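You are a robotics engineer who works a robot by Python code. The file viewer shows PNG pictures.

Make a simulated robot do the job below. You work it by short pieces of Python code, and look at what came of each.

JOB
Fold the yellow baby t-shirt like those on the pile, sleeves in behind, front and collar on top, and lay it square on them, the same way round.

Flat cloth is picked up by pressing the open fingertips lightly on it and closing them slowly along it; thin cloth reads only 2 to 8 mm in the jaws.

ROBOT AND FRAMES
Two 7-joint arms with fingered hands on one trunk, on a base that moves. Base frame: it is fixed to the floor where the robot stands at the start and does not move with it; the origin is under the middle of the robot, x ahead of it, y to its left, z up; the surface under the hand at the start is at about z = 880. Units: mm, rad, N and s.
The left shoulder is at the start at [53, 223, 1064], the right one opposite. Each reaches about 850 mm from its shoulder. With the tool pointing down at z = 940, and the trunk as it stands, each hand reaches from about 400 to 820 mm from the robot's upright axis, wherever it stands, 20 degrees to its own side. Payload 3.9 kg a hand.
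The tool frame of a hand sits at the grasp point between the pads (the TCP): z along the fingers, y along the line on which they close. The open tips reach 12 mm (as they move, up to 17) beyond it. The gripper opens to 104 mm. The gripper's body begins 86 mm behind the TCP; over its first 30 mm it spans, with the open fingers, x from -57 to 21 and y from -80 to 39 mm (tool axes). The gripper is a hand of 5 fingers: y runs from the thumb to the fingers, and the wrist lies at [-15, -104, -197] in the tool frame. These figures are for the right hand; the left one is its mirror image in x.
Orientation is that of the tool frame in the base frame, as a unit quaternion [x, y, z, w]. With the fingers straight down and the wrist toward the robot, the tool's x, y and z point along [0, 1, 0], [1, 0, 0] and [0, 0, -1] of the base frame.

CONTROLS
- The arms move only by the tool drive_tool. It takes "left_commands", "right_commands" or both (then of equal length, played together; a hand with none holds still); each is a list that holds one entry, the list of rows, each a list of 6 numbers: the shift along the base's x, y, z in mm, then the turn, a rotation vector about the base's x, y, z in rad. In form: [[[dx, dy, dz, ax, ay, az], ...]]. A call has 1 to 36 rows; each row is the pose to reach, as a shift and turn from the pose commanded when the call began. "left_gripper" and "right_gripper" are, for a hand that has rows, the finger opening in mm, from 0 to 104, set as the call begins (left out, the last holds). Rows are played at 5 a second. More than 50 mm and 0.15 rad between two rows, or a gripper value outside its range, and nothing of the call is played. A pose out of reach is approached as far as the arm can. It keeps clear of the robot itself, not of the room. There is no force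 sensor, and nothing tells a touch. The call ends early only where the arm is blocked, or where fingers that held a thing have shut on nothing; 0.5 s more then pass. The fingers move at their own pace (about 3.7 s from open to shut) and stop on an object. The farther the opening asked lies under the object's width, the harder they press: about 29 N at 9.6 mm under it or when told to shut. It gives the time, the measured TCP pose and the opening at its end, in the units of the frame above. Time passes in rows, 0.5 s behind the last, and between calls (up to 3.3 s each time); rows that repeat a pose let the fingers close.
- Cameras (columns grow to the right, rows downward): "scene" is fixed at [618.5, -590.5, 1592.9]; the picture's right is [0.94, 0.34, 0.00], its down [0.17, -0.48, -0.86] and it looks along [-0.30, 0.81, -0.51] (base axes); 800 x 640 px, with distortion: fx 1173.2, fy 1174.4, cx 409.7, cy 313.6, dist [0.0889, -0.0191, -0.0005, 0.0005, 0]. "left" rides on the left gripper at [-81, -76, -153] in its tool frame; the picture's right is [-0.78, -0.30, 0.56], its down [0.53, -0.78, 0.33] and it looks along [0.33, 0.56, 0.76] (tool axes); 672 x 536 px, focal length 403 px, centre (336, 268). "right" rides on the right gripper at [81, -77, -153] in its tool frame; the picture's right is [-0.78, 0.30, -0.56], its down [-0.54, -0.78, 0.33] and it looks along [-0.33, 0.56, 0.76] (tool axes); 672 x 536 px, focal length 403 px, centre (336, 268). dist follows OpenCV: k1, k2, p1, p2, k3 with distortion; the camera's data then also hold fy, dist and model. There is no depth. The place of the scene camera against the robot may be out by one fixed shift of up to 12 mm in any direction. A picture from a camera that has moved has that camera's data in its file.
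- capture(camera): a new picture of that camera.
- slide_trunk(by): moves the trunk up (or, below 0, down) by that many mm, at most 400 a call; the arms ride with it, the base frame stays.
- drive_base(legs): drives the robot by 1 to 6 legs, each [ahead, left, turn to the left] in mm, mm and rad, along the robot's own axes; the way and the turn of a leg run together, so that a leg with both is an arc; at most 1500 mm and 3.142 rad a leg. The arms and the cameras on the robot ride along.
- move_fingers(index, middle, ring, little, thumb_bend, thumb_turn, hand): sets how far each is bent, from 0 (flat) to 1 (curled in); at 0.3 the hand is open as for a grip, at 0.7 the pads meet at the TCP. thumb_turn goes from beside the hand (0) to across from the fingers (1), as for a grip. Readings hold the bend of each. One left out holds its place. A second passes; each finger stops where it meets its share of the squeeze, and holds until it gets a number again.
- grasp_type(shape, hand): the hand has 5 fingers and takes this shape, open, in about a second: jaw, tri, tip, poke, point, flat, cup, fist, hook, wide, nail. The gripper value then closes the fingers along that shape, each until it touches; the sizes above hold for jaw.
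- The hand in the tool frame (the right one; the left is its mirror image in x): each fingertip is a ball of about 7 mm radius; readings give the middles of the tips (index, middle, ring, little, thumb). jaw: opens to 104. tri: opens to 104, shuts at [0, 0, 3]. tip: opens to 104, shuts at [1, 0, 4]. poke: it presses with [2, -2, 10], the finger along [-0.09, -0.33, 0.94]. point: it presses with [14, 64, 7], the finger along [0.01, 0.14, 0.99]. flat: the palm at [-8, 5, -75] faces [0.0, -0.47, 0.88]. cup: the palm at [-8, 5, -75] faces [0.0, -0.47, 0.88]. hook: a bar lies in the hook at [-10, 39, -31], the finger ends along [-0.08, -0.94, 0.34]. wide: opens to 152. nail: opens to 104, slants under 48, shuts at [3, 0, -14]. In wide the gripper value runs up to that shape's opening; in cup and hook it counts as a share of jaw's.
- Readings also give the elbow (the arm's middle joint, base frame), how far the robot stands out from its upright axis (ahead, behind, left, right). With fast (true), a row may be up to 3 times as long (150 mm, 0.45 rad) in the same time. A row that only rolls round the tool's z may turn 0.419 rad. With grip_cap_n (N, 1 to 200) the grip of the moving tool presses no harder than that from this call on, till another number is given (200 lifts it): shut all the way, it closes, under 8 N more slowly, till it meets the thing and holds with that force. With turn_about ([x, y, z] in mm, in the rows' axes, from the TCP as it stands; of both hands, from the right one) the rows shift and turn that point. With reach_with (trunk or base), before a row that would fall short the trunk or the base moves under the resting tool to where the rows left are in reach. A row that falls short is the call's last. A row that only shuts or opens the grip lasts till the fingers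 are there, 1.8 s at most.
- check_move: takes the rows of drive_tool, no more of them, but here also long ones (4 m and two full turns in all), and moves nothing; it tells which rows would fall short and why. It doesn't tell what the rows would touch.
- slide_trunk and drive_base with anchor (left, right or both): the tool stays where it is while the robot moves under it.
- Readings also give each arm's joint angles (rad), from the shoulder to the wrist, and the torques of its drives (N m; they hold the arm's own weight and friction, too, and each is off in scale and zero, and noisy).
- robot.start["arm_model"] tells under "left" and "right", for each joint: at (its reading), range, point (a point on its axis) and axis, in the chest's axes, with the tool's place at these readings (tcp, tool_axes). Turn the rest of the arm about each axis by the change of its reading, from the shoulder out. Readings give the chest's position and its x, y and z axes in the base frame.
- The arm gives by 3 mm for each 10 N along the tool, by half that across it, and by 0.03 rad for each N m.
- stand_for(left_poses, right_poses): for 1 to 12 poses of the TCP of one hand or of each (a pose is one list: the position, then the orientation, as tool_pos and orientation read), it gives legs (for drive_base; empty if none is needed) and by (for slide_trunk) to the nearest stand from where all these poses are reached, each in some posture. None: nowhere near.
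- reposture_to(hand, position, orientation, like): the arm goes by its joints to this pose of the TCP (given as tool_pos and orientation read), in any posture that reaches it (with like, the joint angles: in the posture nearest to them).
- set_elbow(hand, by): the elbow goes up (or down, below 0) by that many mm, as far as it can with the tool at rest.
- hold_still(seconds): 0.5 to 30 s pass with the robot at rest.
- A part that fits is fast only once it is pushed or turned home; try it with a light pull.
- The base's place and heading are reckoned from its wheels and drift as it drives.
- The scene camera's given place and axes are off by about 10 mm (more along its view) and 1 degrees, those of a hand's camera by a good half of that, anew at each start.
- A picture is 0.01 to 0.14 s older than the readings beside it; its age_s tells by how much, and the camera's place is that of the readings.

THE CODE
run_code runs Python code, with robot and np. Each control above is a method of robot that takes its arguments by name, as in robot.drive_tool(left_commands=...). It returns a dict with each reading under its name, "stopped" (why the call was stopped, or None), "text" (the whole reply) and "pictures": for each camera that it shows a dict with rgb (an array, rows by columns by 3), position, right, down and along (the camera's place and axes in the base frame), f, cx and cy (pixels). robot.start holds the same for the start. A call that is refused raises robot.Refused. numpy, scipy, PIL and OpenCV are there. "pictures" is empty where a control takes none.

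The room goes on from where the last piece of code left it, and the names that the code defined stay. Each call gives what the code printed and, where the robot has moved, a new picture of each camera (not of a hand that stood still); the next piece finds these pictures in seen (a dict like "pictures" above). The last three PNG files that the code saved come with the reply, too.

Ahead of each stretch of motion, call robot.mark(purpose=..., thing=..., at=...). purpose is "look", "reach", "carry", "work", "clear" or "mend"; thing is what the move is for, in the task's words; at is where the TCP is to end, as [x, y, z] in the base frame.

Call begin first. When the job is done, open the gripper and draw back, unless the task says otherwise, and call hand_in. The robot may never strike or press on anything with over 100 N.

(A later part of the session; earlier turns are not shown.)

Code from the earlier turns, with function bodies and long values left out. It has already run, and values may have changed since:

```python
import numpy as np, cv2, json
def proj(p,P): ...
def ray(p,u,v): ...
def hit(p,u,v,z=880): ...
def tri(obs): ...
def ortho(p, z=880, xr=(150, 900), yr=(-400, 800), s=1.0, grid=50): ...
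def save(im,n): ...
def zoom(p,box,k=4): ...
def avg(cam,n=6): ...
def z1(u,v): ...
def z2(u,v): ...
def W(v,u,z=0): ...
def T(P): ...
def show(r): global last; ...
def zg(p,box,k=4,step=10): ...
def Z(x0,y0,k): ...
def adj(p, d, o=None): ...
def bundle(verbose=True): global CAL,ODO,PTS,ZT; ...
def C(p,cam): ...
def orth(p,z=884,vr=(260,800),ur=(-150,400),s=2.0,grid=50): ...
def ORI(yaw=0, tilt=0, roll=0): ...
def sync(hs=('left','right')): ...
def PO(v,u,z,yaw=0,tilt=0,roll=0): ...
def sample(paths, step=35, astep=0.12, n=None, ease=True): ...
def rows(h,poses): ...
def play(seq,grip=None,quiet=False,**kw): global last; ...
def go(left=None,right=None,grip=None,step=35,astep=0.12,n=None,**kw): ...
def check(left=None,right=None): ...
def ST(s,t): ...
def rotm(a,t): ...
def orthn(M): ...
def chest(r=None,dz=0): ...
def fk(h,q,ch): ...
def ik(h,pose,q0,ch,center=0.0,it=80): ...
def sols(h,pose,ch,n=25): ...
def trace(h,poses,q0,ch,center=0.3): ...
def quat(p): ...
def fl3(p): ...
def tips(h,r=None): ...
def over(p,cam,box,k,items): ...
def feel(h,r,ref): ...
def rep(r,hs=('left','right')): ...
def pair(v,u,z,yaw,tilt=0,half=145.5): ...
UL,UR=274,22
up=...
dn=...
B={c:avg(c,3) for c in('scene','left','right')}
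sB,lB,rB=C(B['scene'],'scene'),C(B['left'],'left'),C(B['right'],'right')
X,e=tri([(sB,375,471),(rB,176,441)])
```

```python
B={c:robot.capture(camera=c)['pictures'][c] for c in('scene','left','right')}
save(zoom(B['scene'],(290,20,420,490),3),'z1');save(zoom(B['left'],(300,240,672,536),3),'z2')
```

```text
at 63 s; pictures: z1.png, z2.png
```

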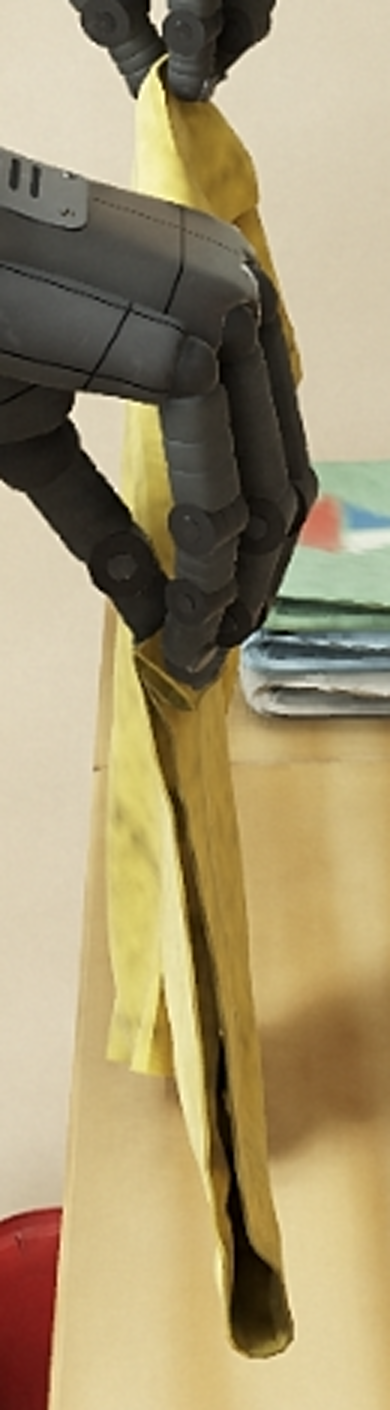

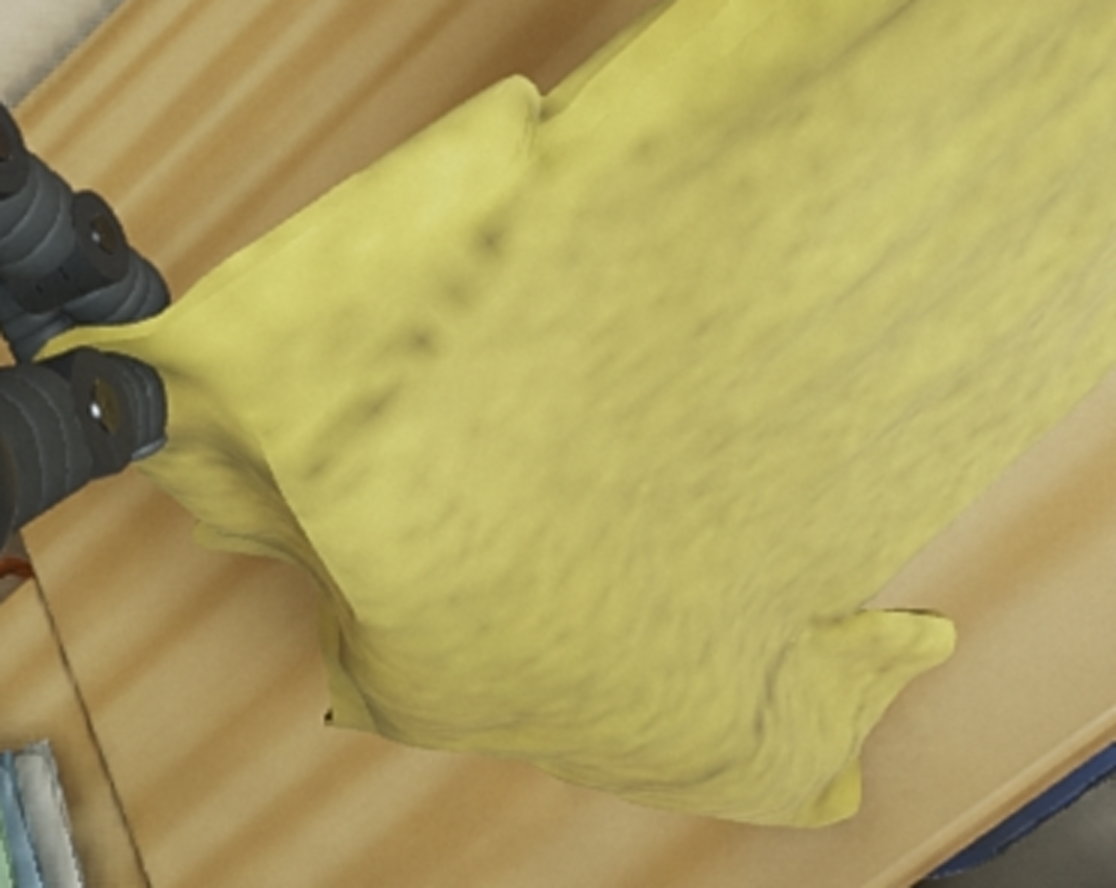

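```python
robot.mark(purpose='work',thing='yellow baby t-shirt (lay face down and fold the far side in)',at=fl3(W(640,UR,922)))
dn=[(PO(355,UL,1236,-6,10),PO(353,UR,1177,0,10)),(PO(398,UL+1,1173,6,8),PO(392,UR,1119,0,8)),(PO(530,UL+2,1055,10,4),PO(520,UR,1010,0,4)),(PO(660,UL+3,957,5,0),PO(640,UR,922,0,0))]
r=go(left=[a for a,b in dn],right=[b for a,b in dn],step=22)
B={c:avg(c,3) for c in('scene','left','right')}
save(orth(C(B['scene'],'scene'),885,(290,730),(-40,400),2.4),'z1')
save(orth(C(B['left'],'left'),885,(290,730),(-40,400),2.4),'z2')
```

```text
t 68.6 stopped None
left vuz [659.6  276.83 956.8 ] gap 0.0 q [0.523, 0.852, 0.001, 0.002] elbow [ 307.06  463.3  1150.  ] j [1.532, 0.351, -1.485, 1.051, 0.984, -1.141, 0.901]
right vuz [639.55  21.99 922.1 ] gap 0.0 q [0.561, 0.828, 0.002, -0.001] elbow [ 297.07 -183.87 1146.  ] j [1.527, 0.393, -1.602, 1.145, -2.114, 1.028, -2.232]
left err [-0.4  -0.17 -0.2 ] 0.006 rows 22
right err [-0.45 -0.01  0.1 ] 0.005 rows 22
at 69 s; pictures: scene, right, left, z1.png, z2.png
```

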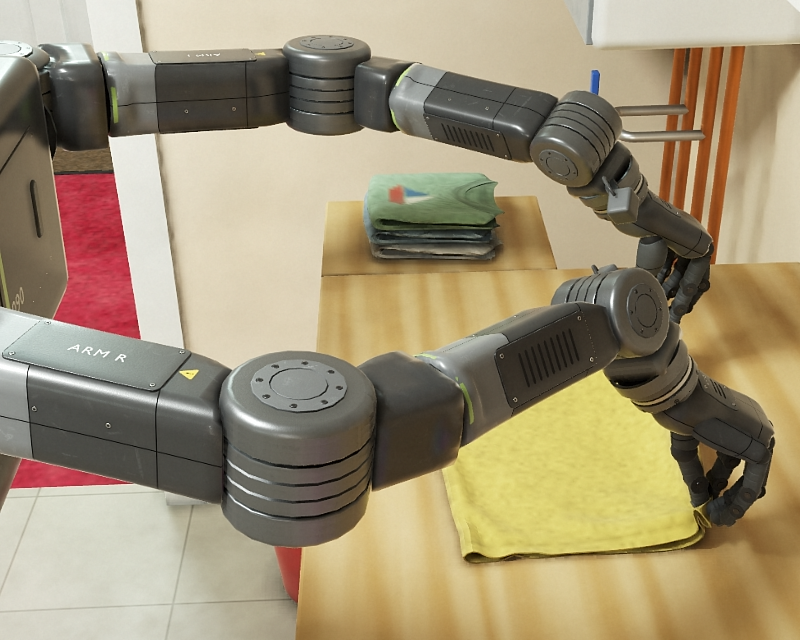

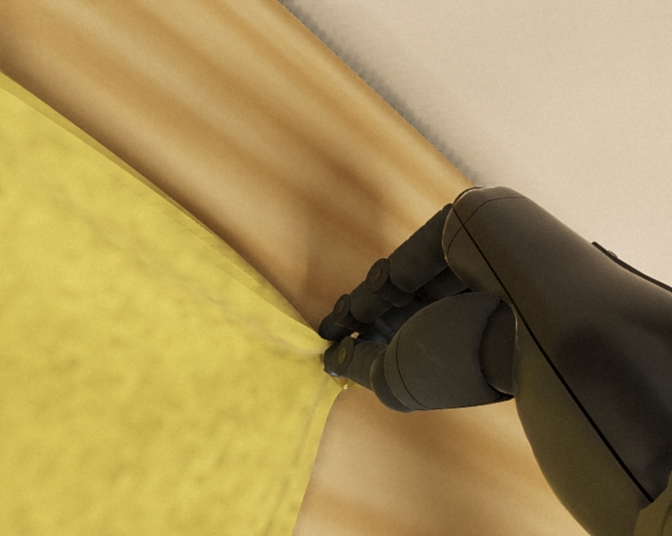

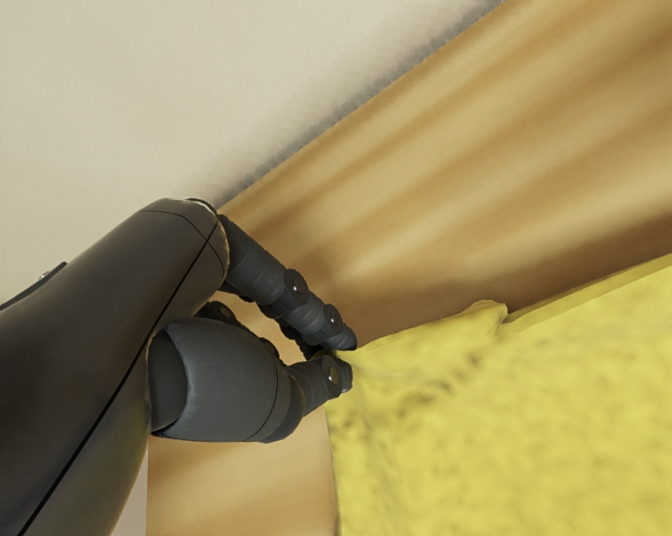

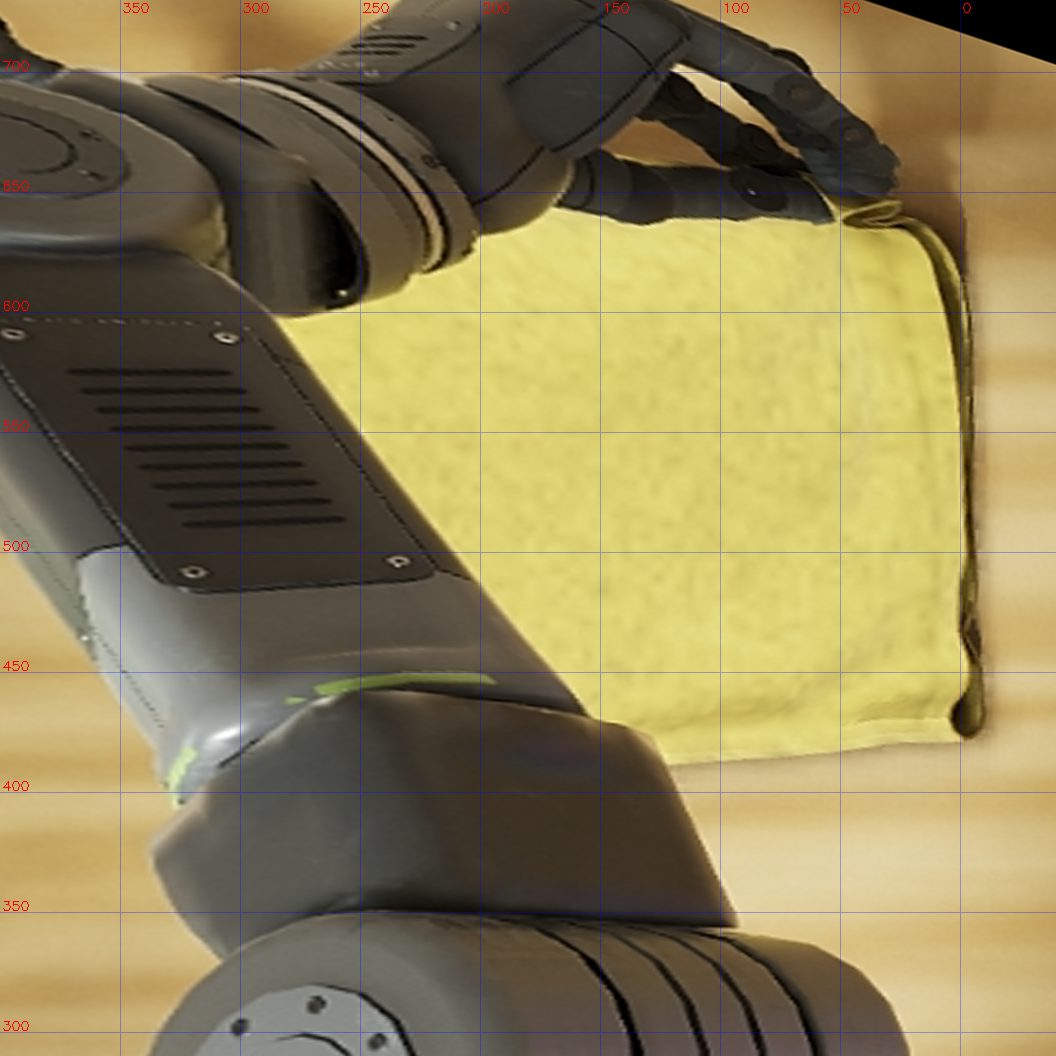

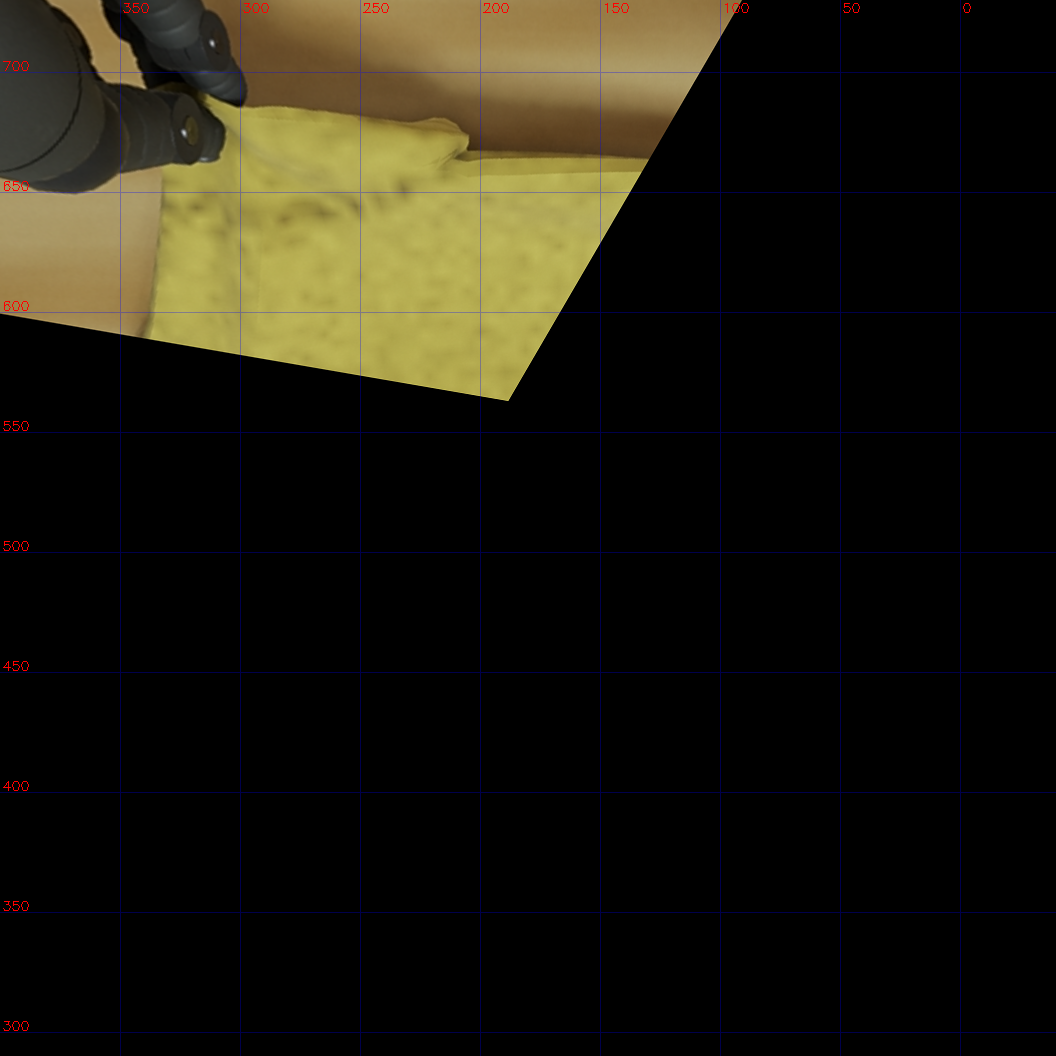

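```python
fo=[(PO(628,279,958,10,12),PO(634,UR,922,0,12)),(PO(596,281,940,15,26),PO(622,UR,918,0,26)),(PO(574,283,913,18,36),PO(609,UR,911,0,38))]
a={'left_commands':[rows('left',[a for a,b in fo])],'right_commands':[rows('right',[b for a,b in fo])]}
t=robot.check_move(**a)['text'];print(t)
trace('left',[a for a,b in fo],last['left_joint angles'],chest(),0);trace('right',[b for a,b in fo],last['right_joint angles'],chest(),0)
if 'fall short' not in t:
    r=go(left=[a for a,b in fo],right=[b for a,b in fo],step=16,astep=0.09)
    B={c:avg(c,3) for c in('scene','left','right')}
    save(orth(C(B['scene'],'scene'),885,(290,730),(-40,400),2.4),'z1')
    save(zoom(B['scene'],(420,310,740,590),4),'z2')
```

```text
right hand would fall short: row 3 (row 3: joint 5 at its end (1 is at the shoulder); short by 13.0 mm and 0.192 rad; another posture of the arm reaches the last pose; with reach_with the robot looks for a place from which the rows are in reach)
left fingertips at the last pose, as now bent (base frame): [[437.0, 473.0, 912.0], [429.0, 485.0, 913.0], [410.0, 496.0, 912.0], [395.0, 504.0, 924.0], [423.0, 472.0, 906.0]]
right fingertips at the last pose, as now bent (base frame): [[558.0, 253.0, 910.0], [564.0, 235.0, 909.0], [567.0, 220.0, 911.0], [567.0, 203.0, 922.0], [554.0, 243.0, 903.0]]
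   left [628. 279. 958.] [ 1.52  0.49 -1.56  1.44  0.68 -1.21  1.31] err 0.0 elbow [ 294.  504. 1146.] m 0.8
   left [596. 281. 940.] [ 1.44  0.53 -1.66  1.68  0.29 -1.38  1.65] err 0.0 elbow [ 285.  516. 1122.] m 0.63
   left [574. 283. 913.] [ 1.36  0.51 -1.75  1.74  0.02 -1.53  1.83] err 0.0 elbow [ 282.  510. 1094.] m 0.47
   right [634.  22. 922.] [ 1.51  0.49 -1.67  1.38 -2.43  0.97 -1.93] err 0.0 elbow [ 289. -214. 1141.] m 0.43
   right [622.  22. 918.] [ 1.5   0.55 -1.8   1.58 -2.84  0.98 -1.54] err 7.7 elbow [ 278. -233. 1135.] m 0.02
   right [609.  22. 911.] [ 1.9   0.23 -2.55  1.67 -2.84  1.08 -0.62] err 72.8 elbow [ 305. -143. 1246.] m 0.02
at 69 s; pictures: scene
```

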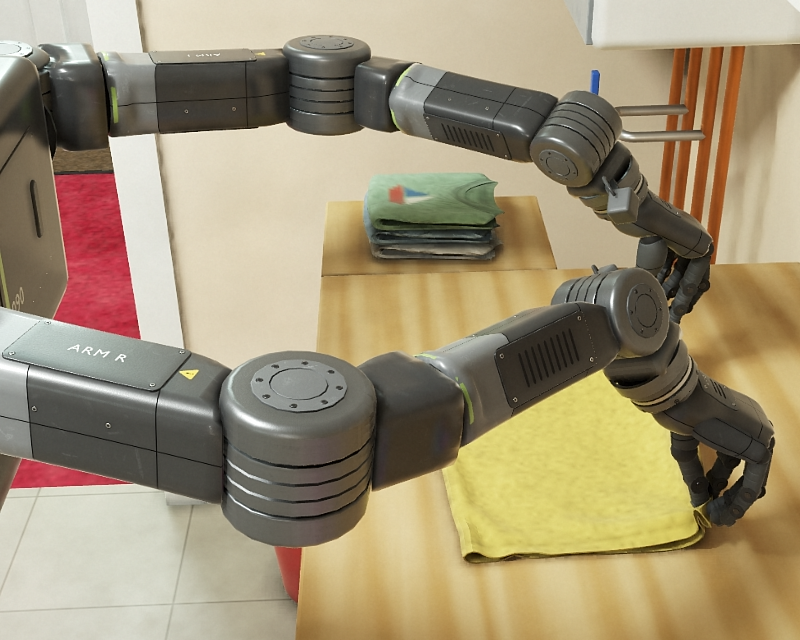

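```python
def swivel(h,pose,q0,ch,steps=14,d=0.12):
    q0=ik(h,pose,q0,ch)[0];out=[]
    for sg in(-1,1):
        q=q0.copy();prev=None;lst=[]
        for i in range(steps):
            J=fk(h,q,ch)[2];n=np.linalg.svd(J)[2][-1]
            if prev is None: n=n*sg*np.sign(n[2])
            elif n@prev<0:n=-n
            prev=n;q2,e,el,m=ik(h,pose,q+d*n,ch)
            if e>2:break
            q=q2;lst.append((q.copy(),el,m))
        out=lst[::-1]+out if sg<0 else out+lst
    for q,el,m in out[::2]: print('  ',q,T(el).round(),round(m,2))
for tl in(25,32,38):
    print(tl);swivel('right',PO(609,UR,911,0,tl),[1.2,0.55,-1.3,1.7,-2.6,1.2,-1.7],chest())
```

```text
25
   [ 1.96  0.27 -2.55  1.62 -2.77  0.82 -0.86] [ 297. -155. 1264.] 0.02
   [ 1.96  0.27 -2.55  1.62 -2.77  0.82 -0.86] [ 297. -155. 1264.] 0.02
   [ 1.96  0.27 -2.55  1.62 -2.77  0.82 -0.86] [ 297. -155. 1264.] 0.02
   [ 1.89  0.35 -2.42  1.62 -2.78  0.86 -1.  ] [ 296. -178. 1244.] 0.09
   [ 1.81  0.43 -2.27  1.62 -2.79  0.9  -1.14] [ 293. -200. 1218.] 0.07
   [ 1.71  0.49 -2.12  1.62 -2.81  0.94 -1.28] [ 288. -218. 1190.] 0.05
   [ 1.6   0.54 -1.96  1.62 -2.83  0.97 -1.41] [ 282. -230. 1162.] 0.03
32
38
at 69 s; pictures: none, as the robot has not moved
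```

```python
for yw in(-15,0,15):
  for rl in(-12,0,12):
    best=None
    for tl in range(20,48,3):
        q,e,el,m=ik('right',PO(609,UR,911,yw,tl,rl),[1.7,0.49,-2.0,1.62,-2.7,0.94,-1.28],chest(),center=0.5,it=60)
        if e<1.5: best=(tl,q,round(m,2))
    print(yw,rl,best)
```

```text
-15 -12 (41, array([ 1.72,  0.2 , -2.34,  1.55, -2.84,  1.41, -1.06]), np.float64(0.02))
-15 0 (35, array([ 1.71,  0.31, -2.23,  1.59, -2.84,  1.31, -0.98]), np.float64(0.02))
-15 12 (26, array([ 1.61,  0.48, -2.  ,  1.62, -2.83,  1.15, -1.04]), np.float64(0.03))
0 -12 (26, array([ 1.62,  0.46, -1.99,  1.6 , -2.82,  1.11, -1.54]), np.float64(0.04))
0 0 (23, array([ 1.52,  0.56, -1.82,  1.6 , -2.79,  0.99, -1.55]), np.float64(0.07))
0 12 (23, array([ 1.35,  0.65, -1.59,  1.62, -2.84,  0.88, -1.55]), np.float64(0.03))
15 -12 (23, array([ 1.44,  0.61, -1.71,  1.61, -2.81,  0.86, -1.96]), np.float64(0.05))
15 0 (26, array([ 1.22,  0.67, -1.41,  1.61, -2.82,  0.74, -2.02]), np.float64(0.04))
15 12 (32, array([ 0.83,  0.61, -0.9 ,  1.61, -2.83,  0.63, -2.24]), np.float64(0.03))
at 69 s; pictures: none, as the robot has not moved
```

```python
fo=[(PO(628,279,958,10,12),PO(634,UR,922,0,9)),(PO(596,281,940,15,26),PO(622,UR,918,-1,18)),(PO(574,283,913,18,36),PO(608,UR,911,-3,25))]
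r=go(left=[a for a,b in fo],right=[b for a,b in fo],step=16,astep=0.09)
B={c:avg(c,3) for c in('scene','left','right')}
save(orth(C(B['scene'],'scene'),885,(290,730),(-40,400),2.4),'z1')
save(zoom(B['scene'],(420,310,740,590),4),'z2')
```

```text
t 70.9 stopped None
left vuz [572.35 283.14 913.8 ] gap 0.0 q [0.405, 0.86, 0.28, 0.131] elbow [ 279.68  510.79 1094.  ] j [1.356, 0.504, -1.759, 1.74, 0.014, -1.536, 1.834]
right vuz [607.2   22.37 911.3 ] gap 0.0 q [0.569, 0.794, 0.177, 0.124] elbow [ 273.38 -232.56 1127.  ] j [1.464, 0.555, -1.768, 1.614, -2.866, 1.065, -1.52]
left err [-1.65  0.14  0.8 ] 0.002 rows 9
right err [-0.8   0.37  0.3 ] 0.005 rows 9
at 75 s; pictures: scene, right, left, z1.png, z2.png
```

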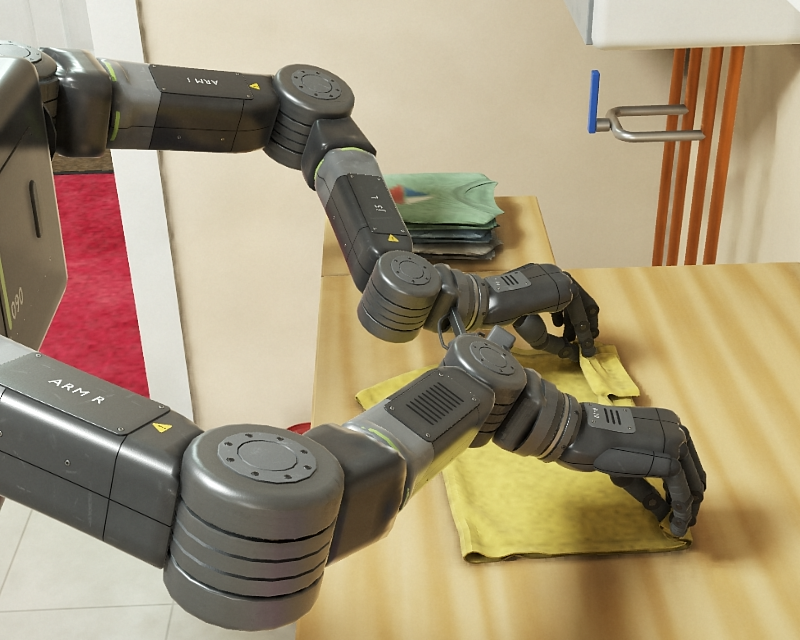

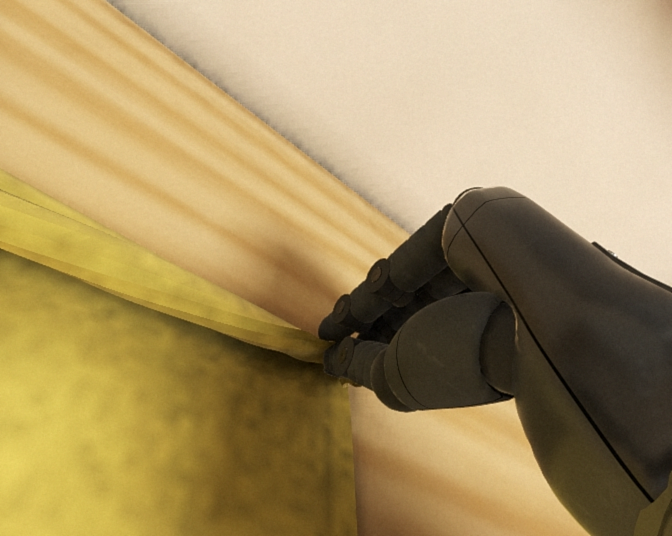

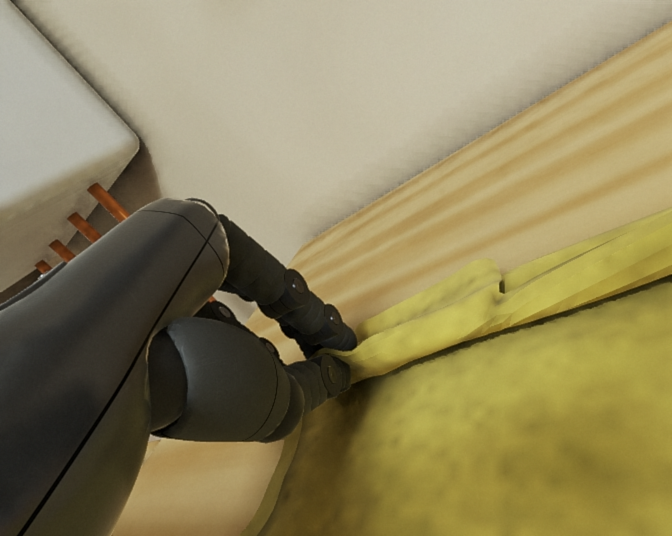

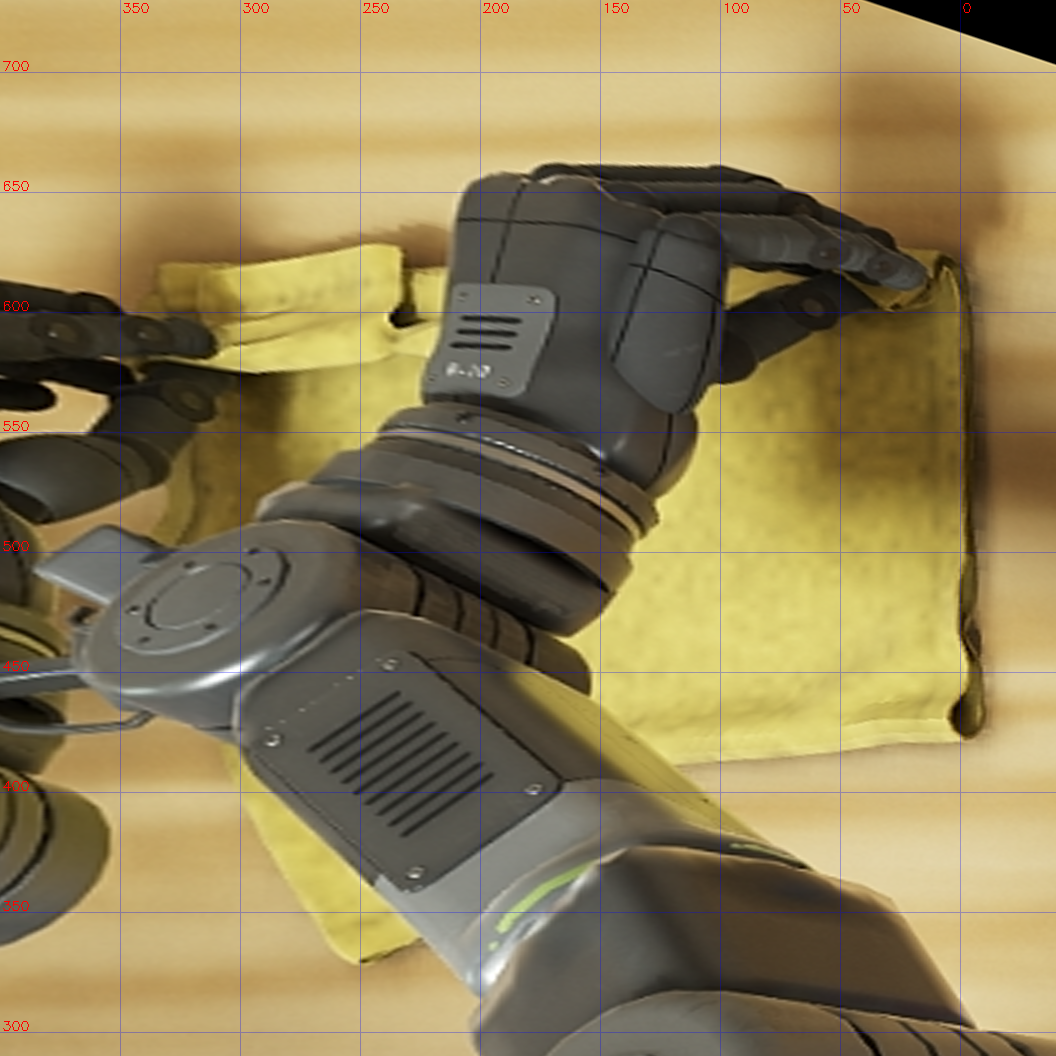

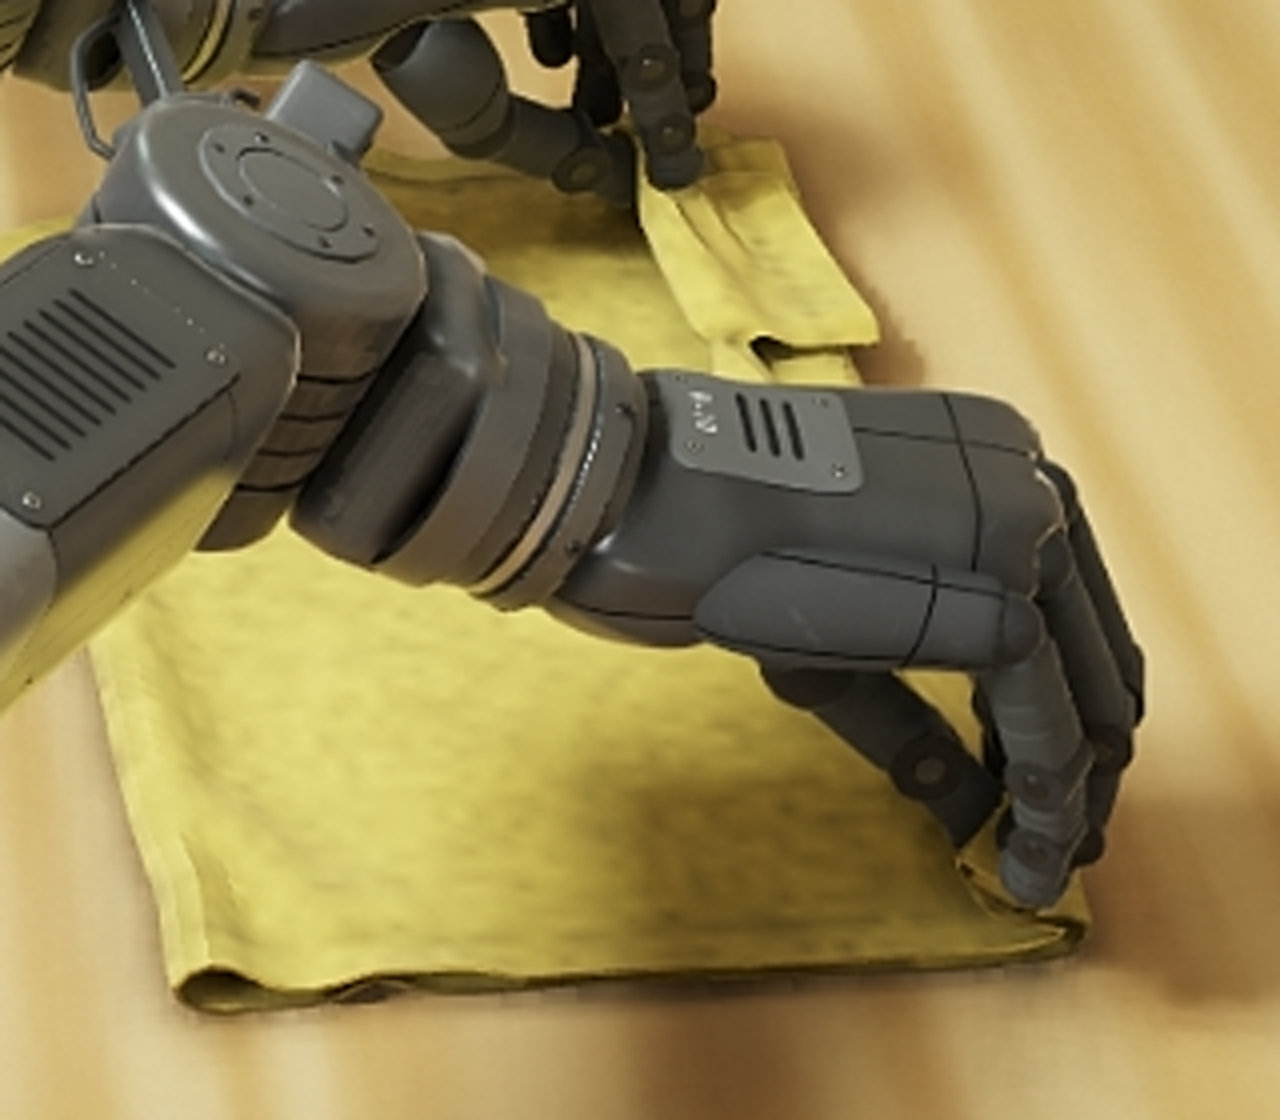

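```python
robot.mark(purpose='clear',thing='yellow baby t-shirt',at=fl3(W(600,UR,913)))
r=go(left=[PO(566,283,914,16,28)],right=[PO(600,UR,912,-2,18)],n=4,grip={'left':34,'right':34})
B={c:avg(c,3) for c in('scene','left','right')}
save(orth(C(B['scene'],'scene'),885,(290,730),(-40,400),2.4),'z1')
save(zoom(B['scene'],(420,310,740,590),4),'z2')
```

```text
t 76.5 stopped None
left vuz [565.43 282.78 915.4 ] gap 35.6 q [0.427, 0.871, 0.217, 0.108] elbow [ 275.95  523.04 1104.  ] j [1.381, 0.546, -1.7, 1.773, 0.176, -1.468, 1.749]
right vuz [599.29  21.43 912.4 ] gap 35.4 q [0.57, 0.807, 0.128, 0.09] elbow [ 274.31 -232.93 1140.  ] j [1.511, 0.557, -1.763, 1.602, -2.667, 1.042, -1.637]
left err [-0.57 -0.22  1.4 ] 0.003 rows 4
right err [-0.71 -0.57  0.4 ] 0.003 rows 4
at 77 s; pictures: scene, right, left, z1.png, z2.png
```

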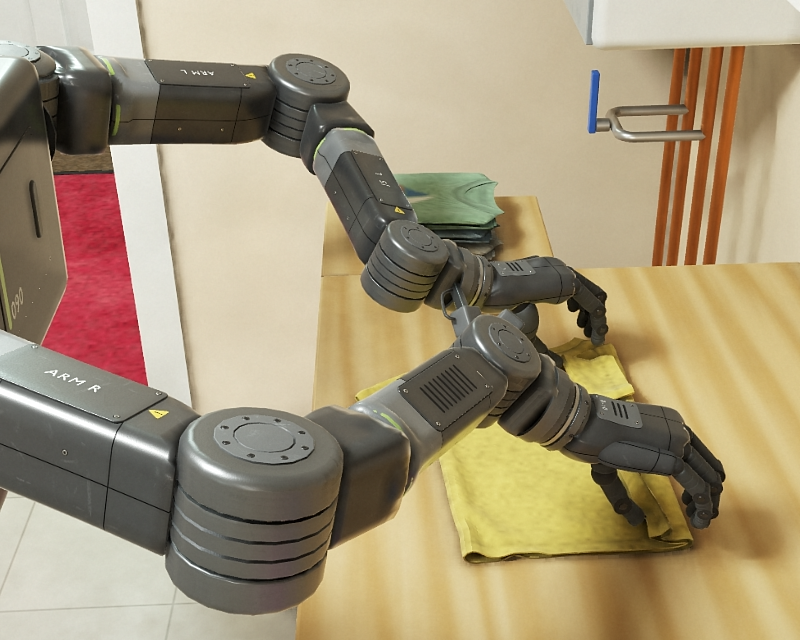

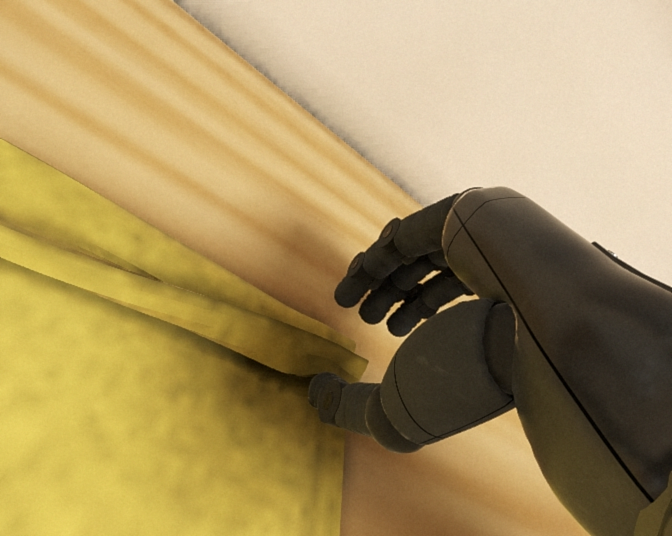

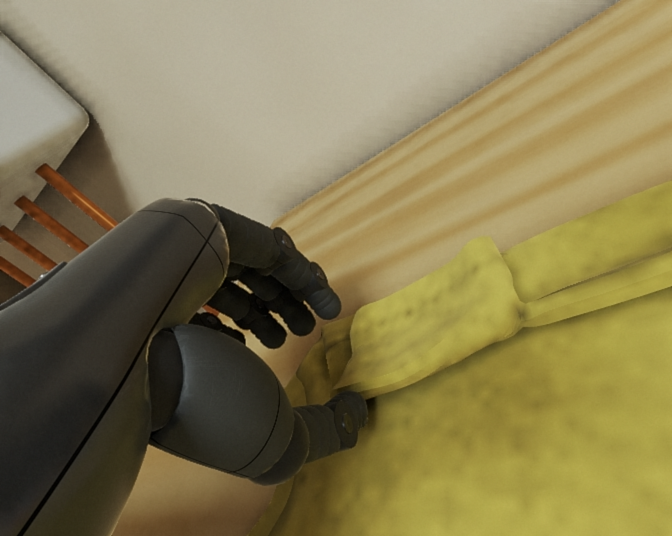

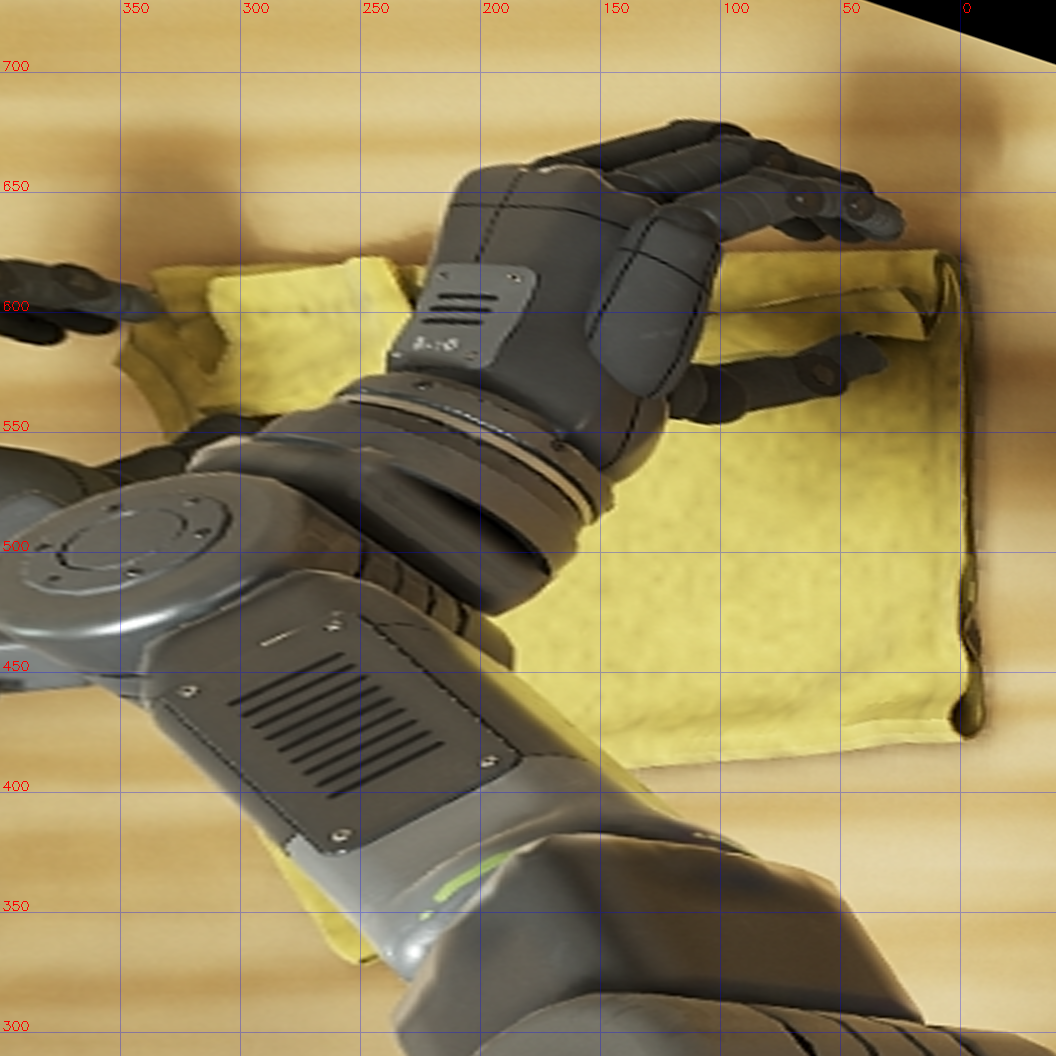

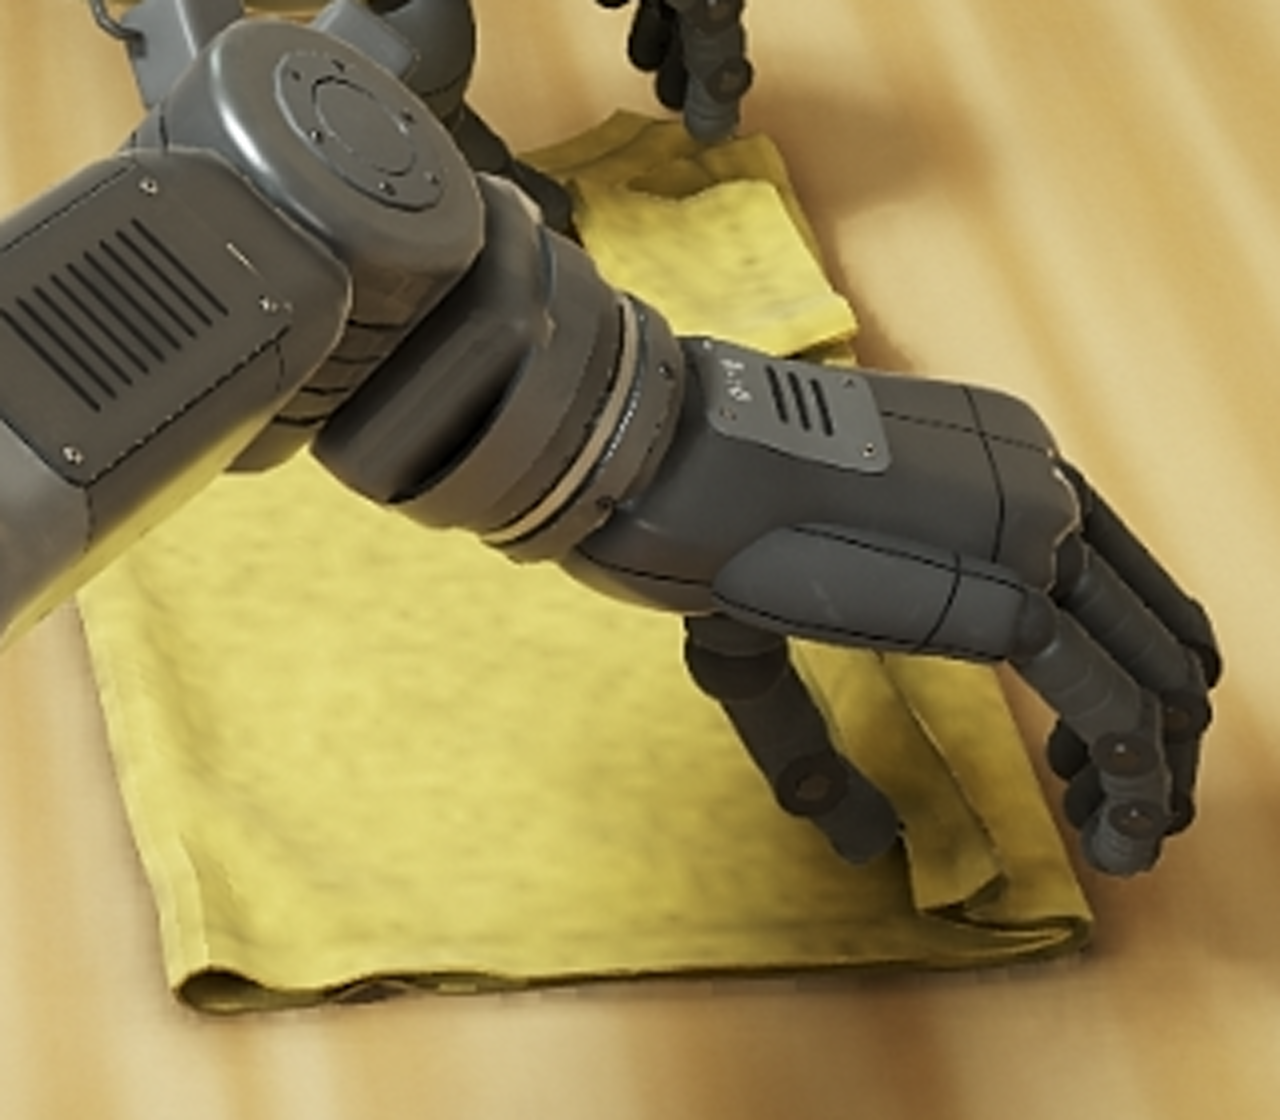

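```python
B={c:avg(c,3) for c in('scene','left','right')}
sB,lB,rB=C(B['scene'],'scene'),C(B['left'],'left'),C(B['right'],'right')
f=Z(420,310,4)
for n,a,b in(('sleeve top corner',(772,183),(358,308)),('sleeve low corner',(838,296),(480,237)),('shoulder fold',(770,137),(325,328)),('collar',(617,110),(288,385))):
    X,e=tri([(sB,*f(*a)),(lB,*b)]);print(n,T(X),e)
for n,a,b in(('hem corner',(1003,876),(367,363)),('hem apex',(920,905),(352,383)),('hem fold',(1090,917),(354,340))):
    X,e=tri([(sB,*f(*a)),(rB,*b)]);print(n,T(X),e)
save(zoom(B['left'],(260,180,672,440),3),'z1');save(zoom(B['right'],(0,120,420,440),3),'z2')
```

```text
sleeve top corner [608.6  287.51 900.8 ] [array([ 0. , -0.2]), array([0.3, 0.2])]
sleeve low corner [608.98 210.53 914.09] [array([-0.5,  1.2]), array([-2.6, -2. ])]
shoulder fold [615.77 324.44 890.99] [array([-0.1,  0.7]), array([-1. , -0.6])]
collar [574.99 336.89 894.2 ] [array([-0. ,  0.4]), array([-0.7, -0.4])]
hem corner [601.79   0.53 905.76] [array([-0.6,  0.5]), array([ 0.3, -1.3])]
hem apex [588.08   3.86 897.92] [array([ 2.7, -1.9]), array([-1.3,  5.9])]
hem fold [622.45   0.61 893.77] [array([ 0.1, -0.1]), array([-0. ,  0.1])]
at 77 s; pictures: z1.png, z2.png
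```

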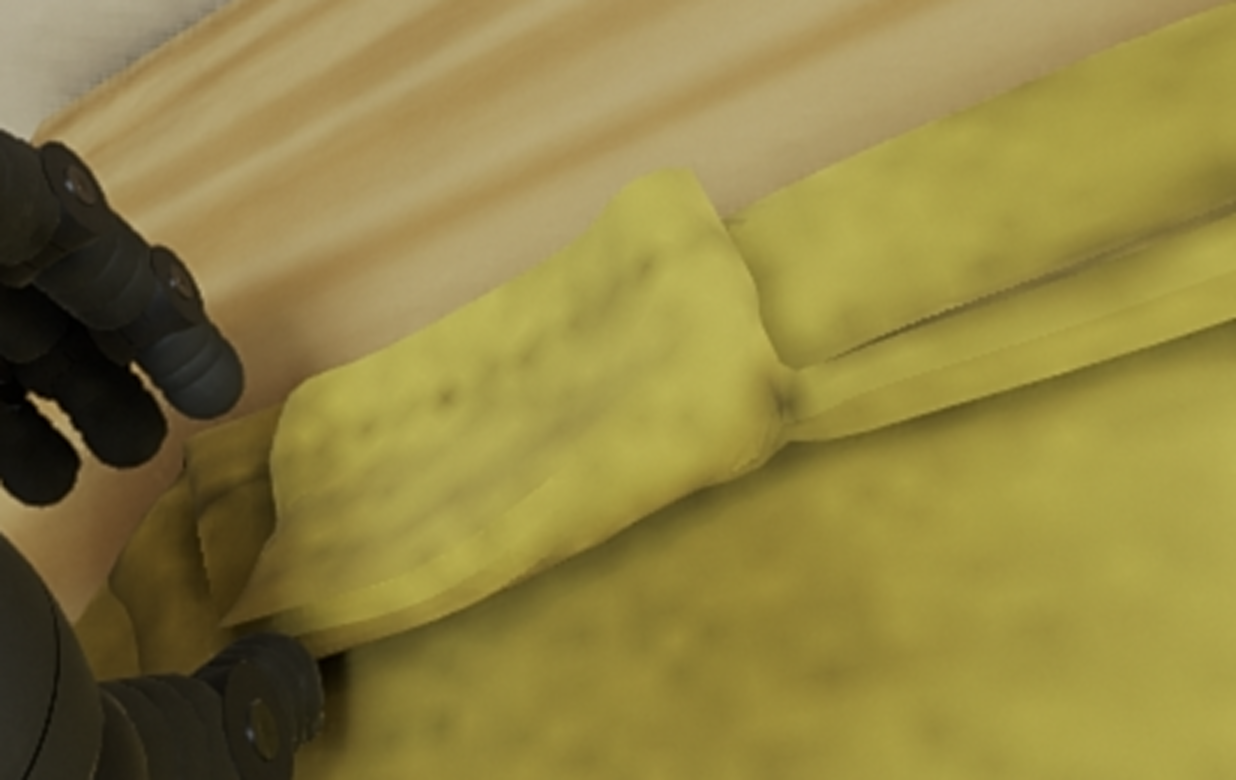

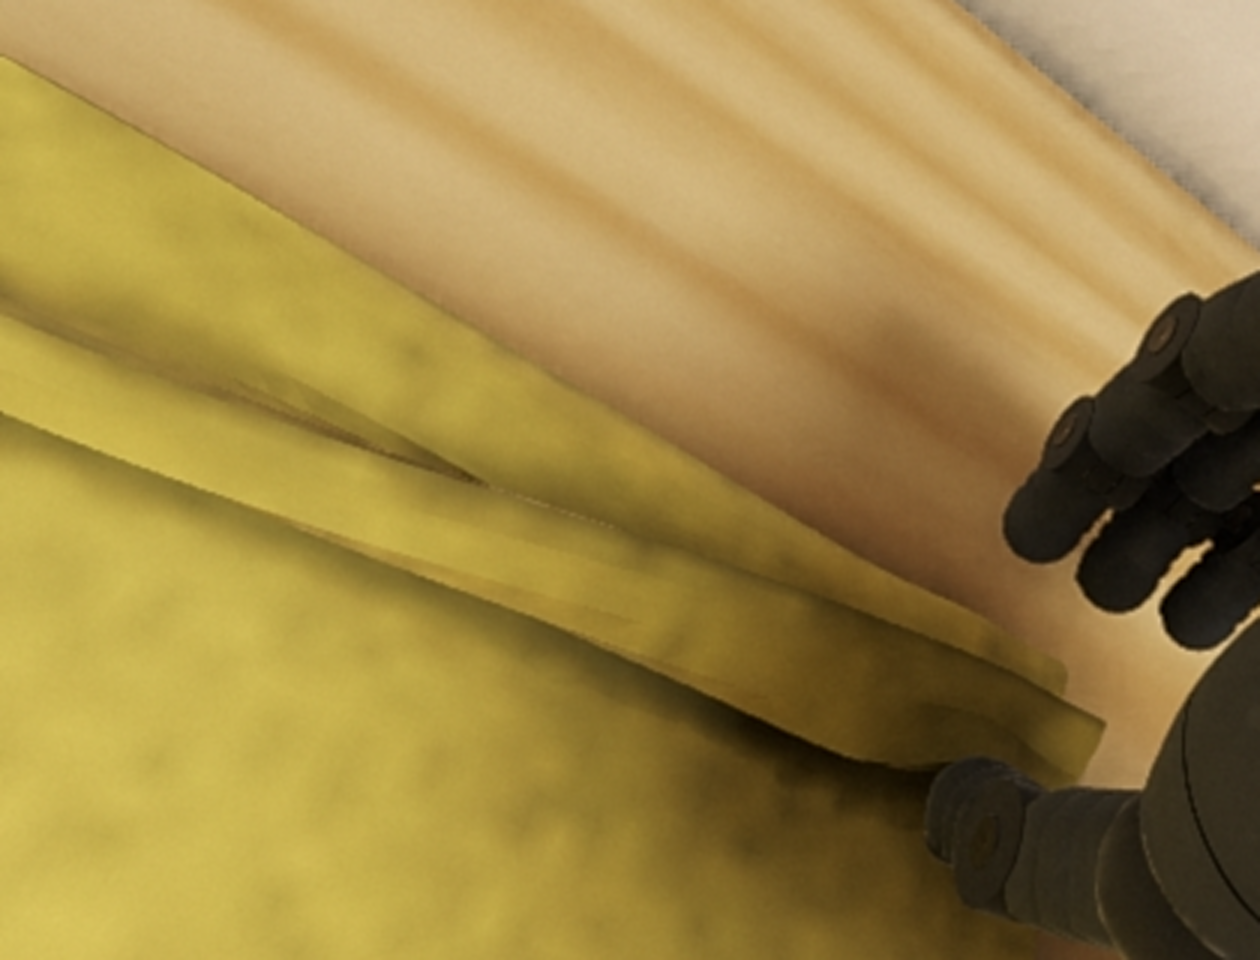

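```python
robot.mark(purpose='work',thing='yellow baby t-shirt (smooth the flap and sleeve inward)',at=fl3(W(540,22,905)))
Lp=[PO(560,281,928,10,13),PO(588,264,926,0,-6),PO(602,252,912.5,-8,-14),PO(570,252,911.5,-8,-14),PO(530,252,910,-8,-14)]
Rp=[PO(596,22,912,-1,11),PO(596,22,910,0,4),PO(594,22,907.5,0,0),PO(568,22,906,0,-2),PO(538,22,905,0,-2)]
r=go(left=Lp,right=Rp,step=16,astep=0.13)
B={c:avg(c,3) for c in('scene','left','right')}
save(orth(C(B['scene'],'scene'),885,(290,730),(-40,400),2.4),'z1')
save(zoom(B['scene'],(420,310,740,590),4),'z2')
```

```text
t 80.2 stopped None
left vuz [528.62 252.22 910.9 ] gap 35.6 q [0.614, 0.78, -0.094, -0.076] elbow [ 287.66  511.91 1142.  ] j [1.511, 0.51, -1.562, 1.473, 1.175, -1.258, 0.887]
right vuz [536.92  21.82 905.4 ] gap 35.1 q [0.562, 0.827, -0.012, -0.008] elbow [ 272.28 -240.74 1163.  ] j [1.595, 0.585, -1.756, 1.642, -2.194, 1.119, -1.89]
left err [-1.38  0.22  0.9 ] 0.004 rows 13
right err [-1.08 -0.18  0.4 ] 0.006 rows 13
at 80 s; pictures: scene, right, left, z1.png, z2.png
```

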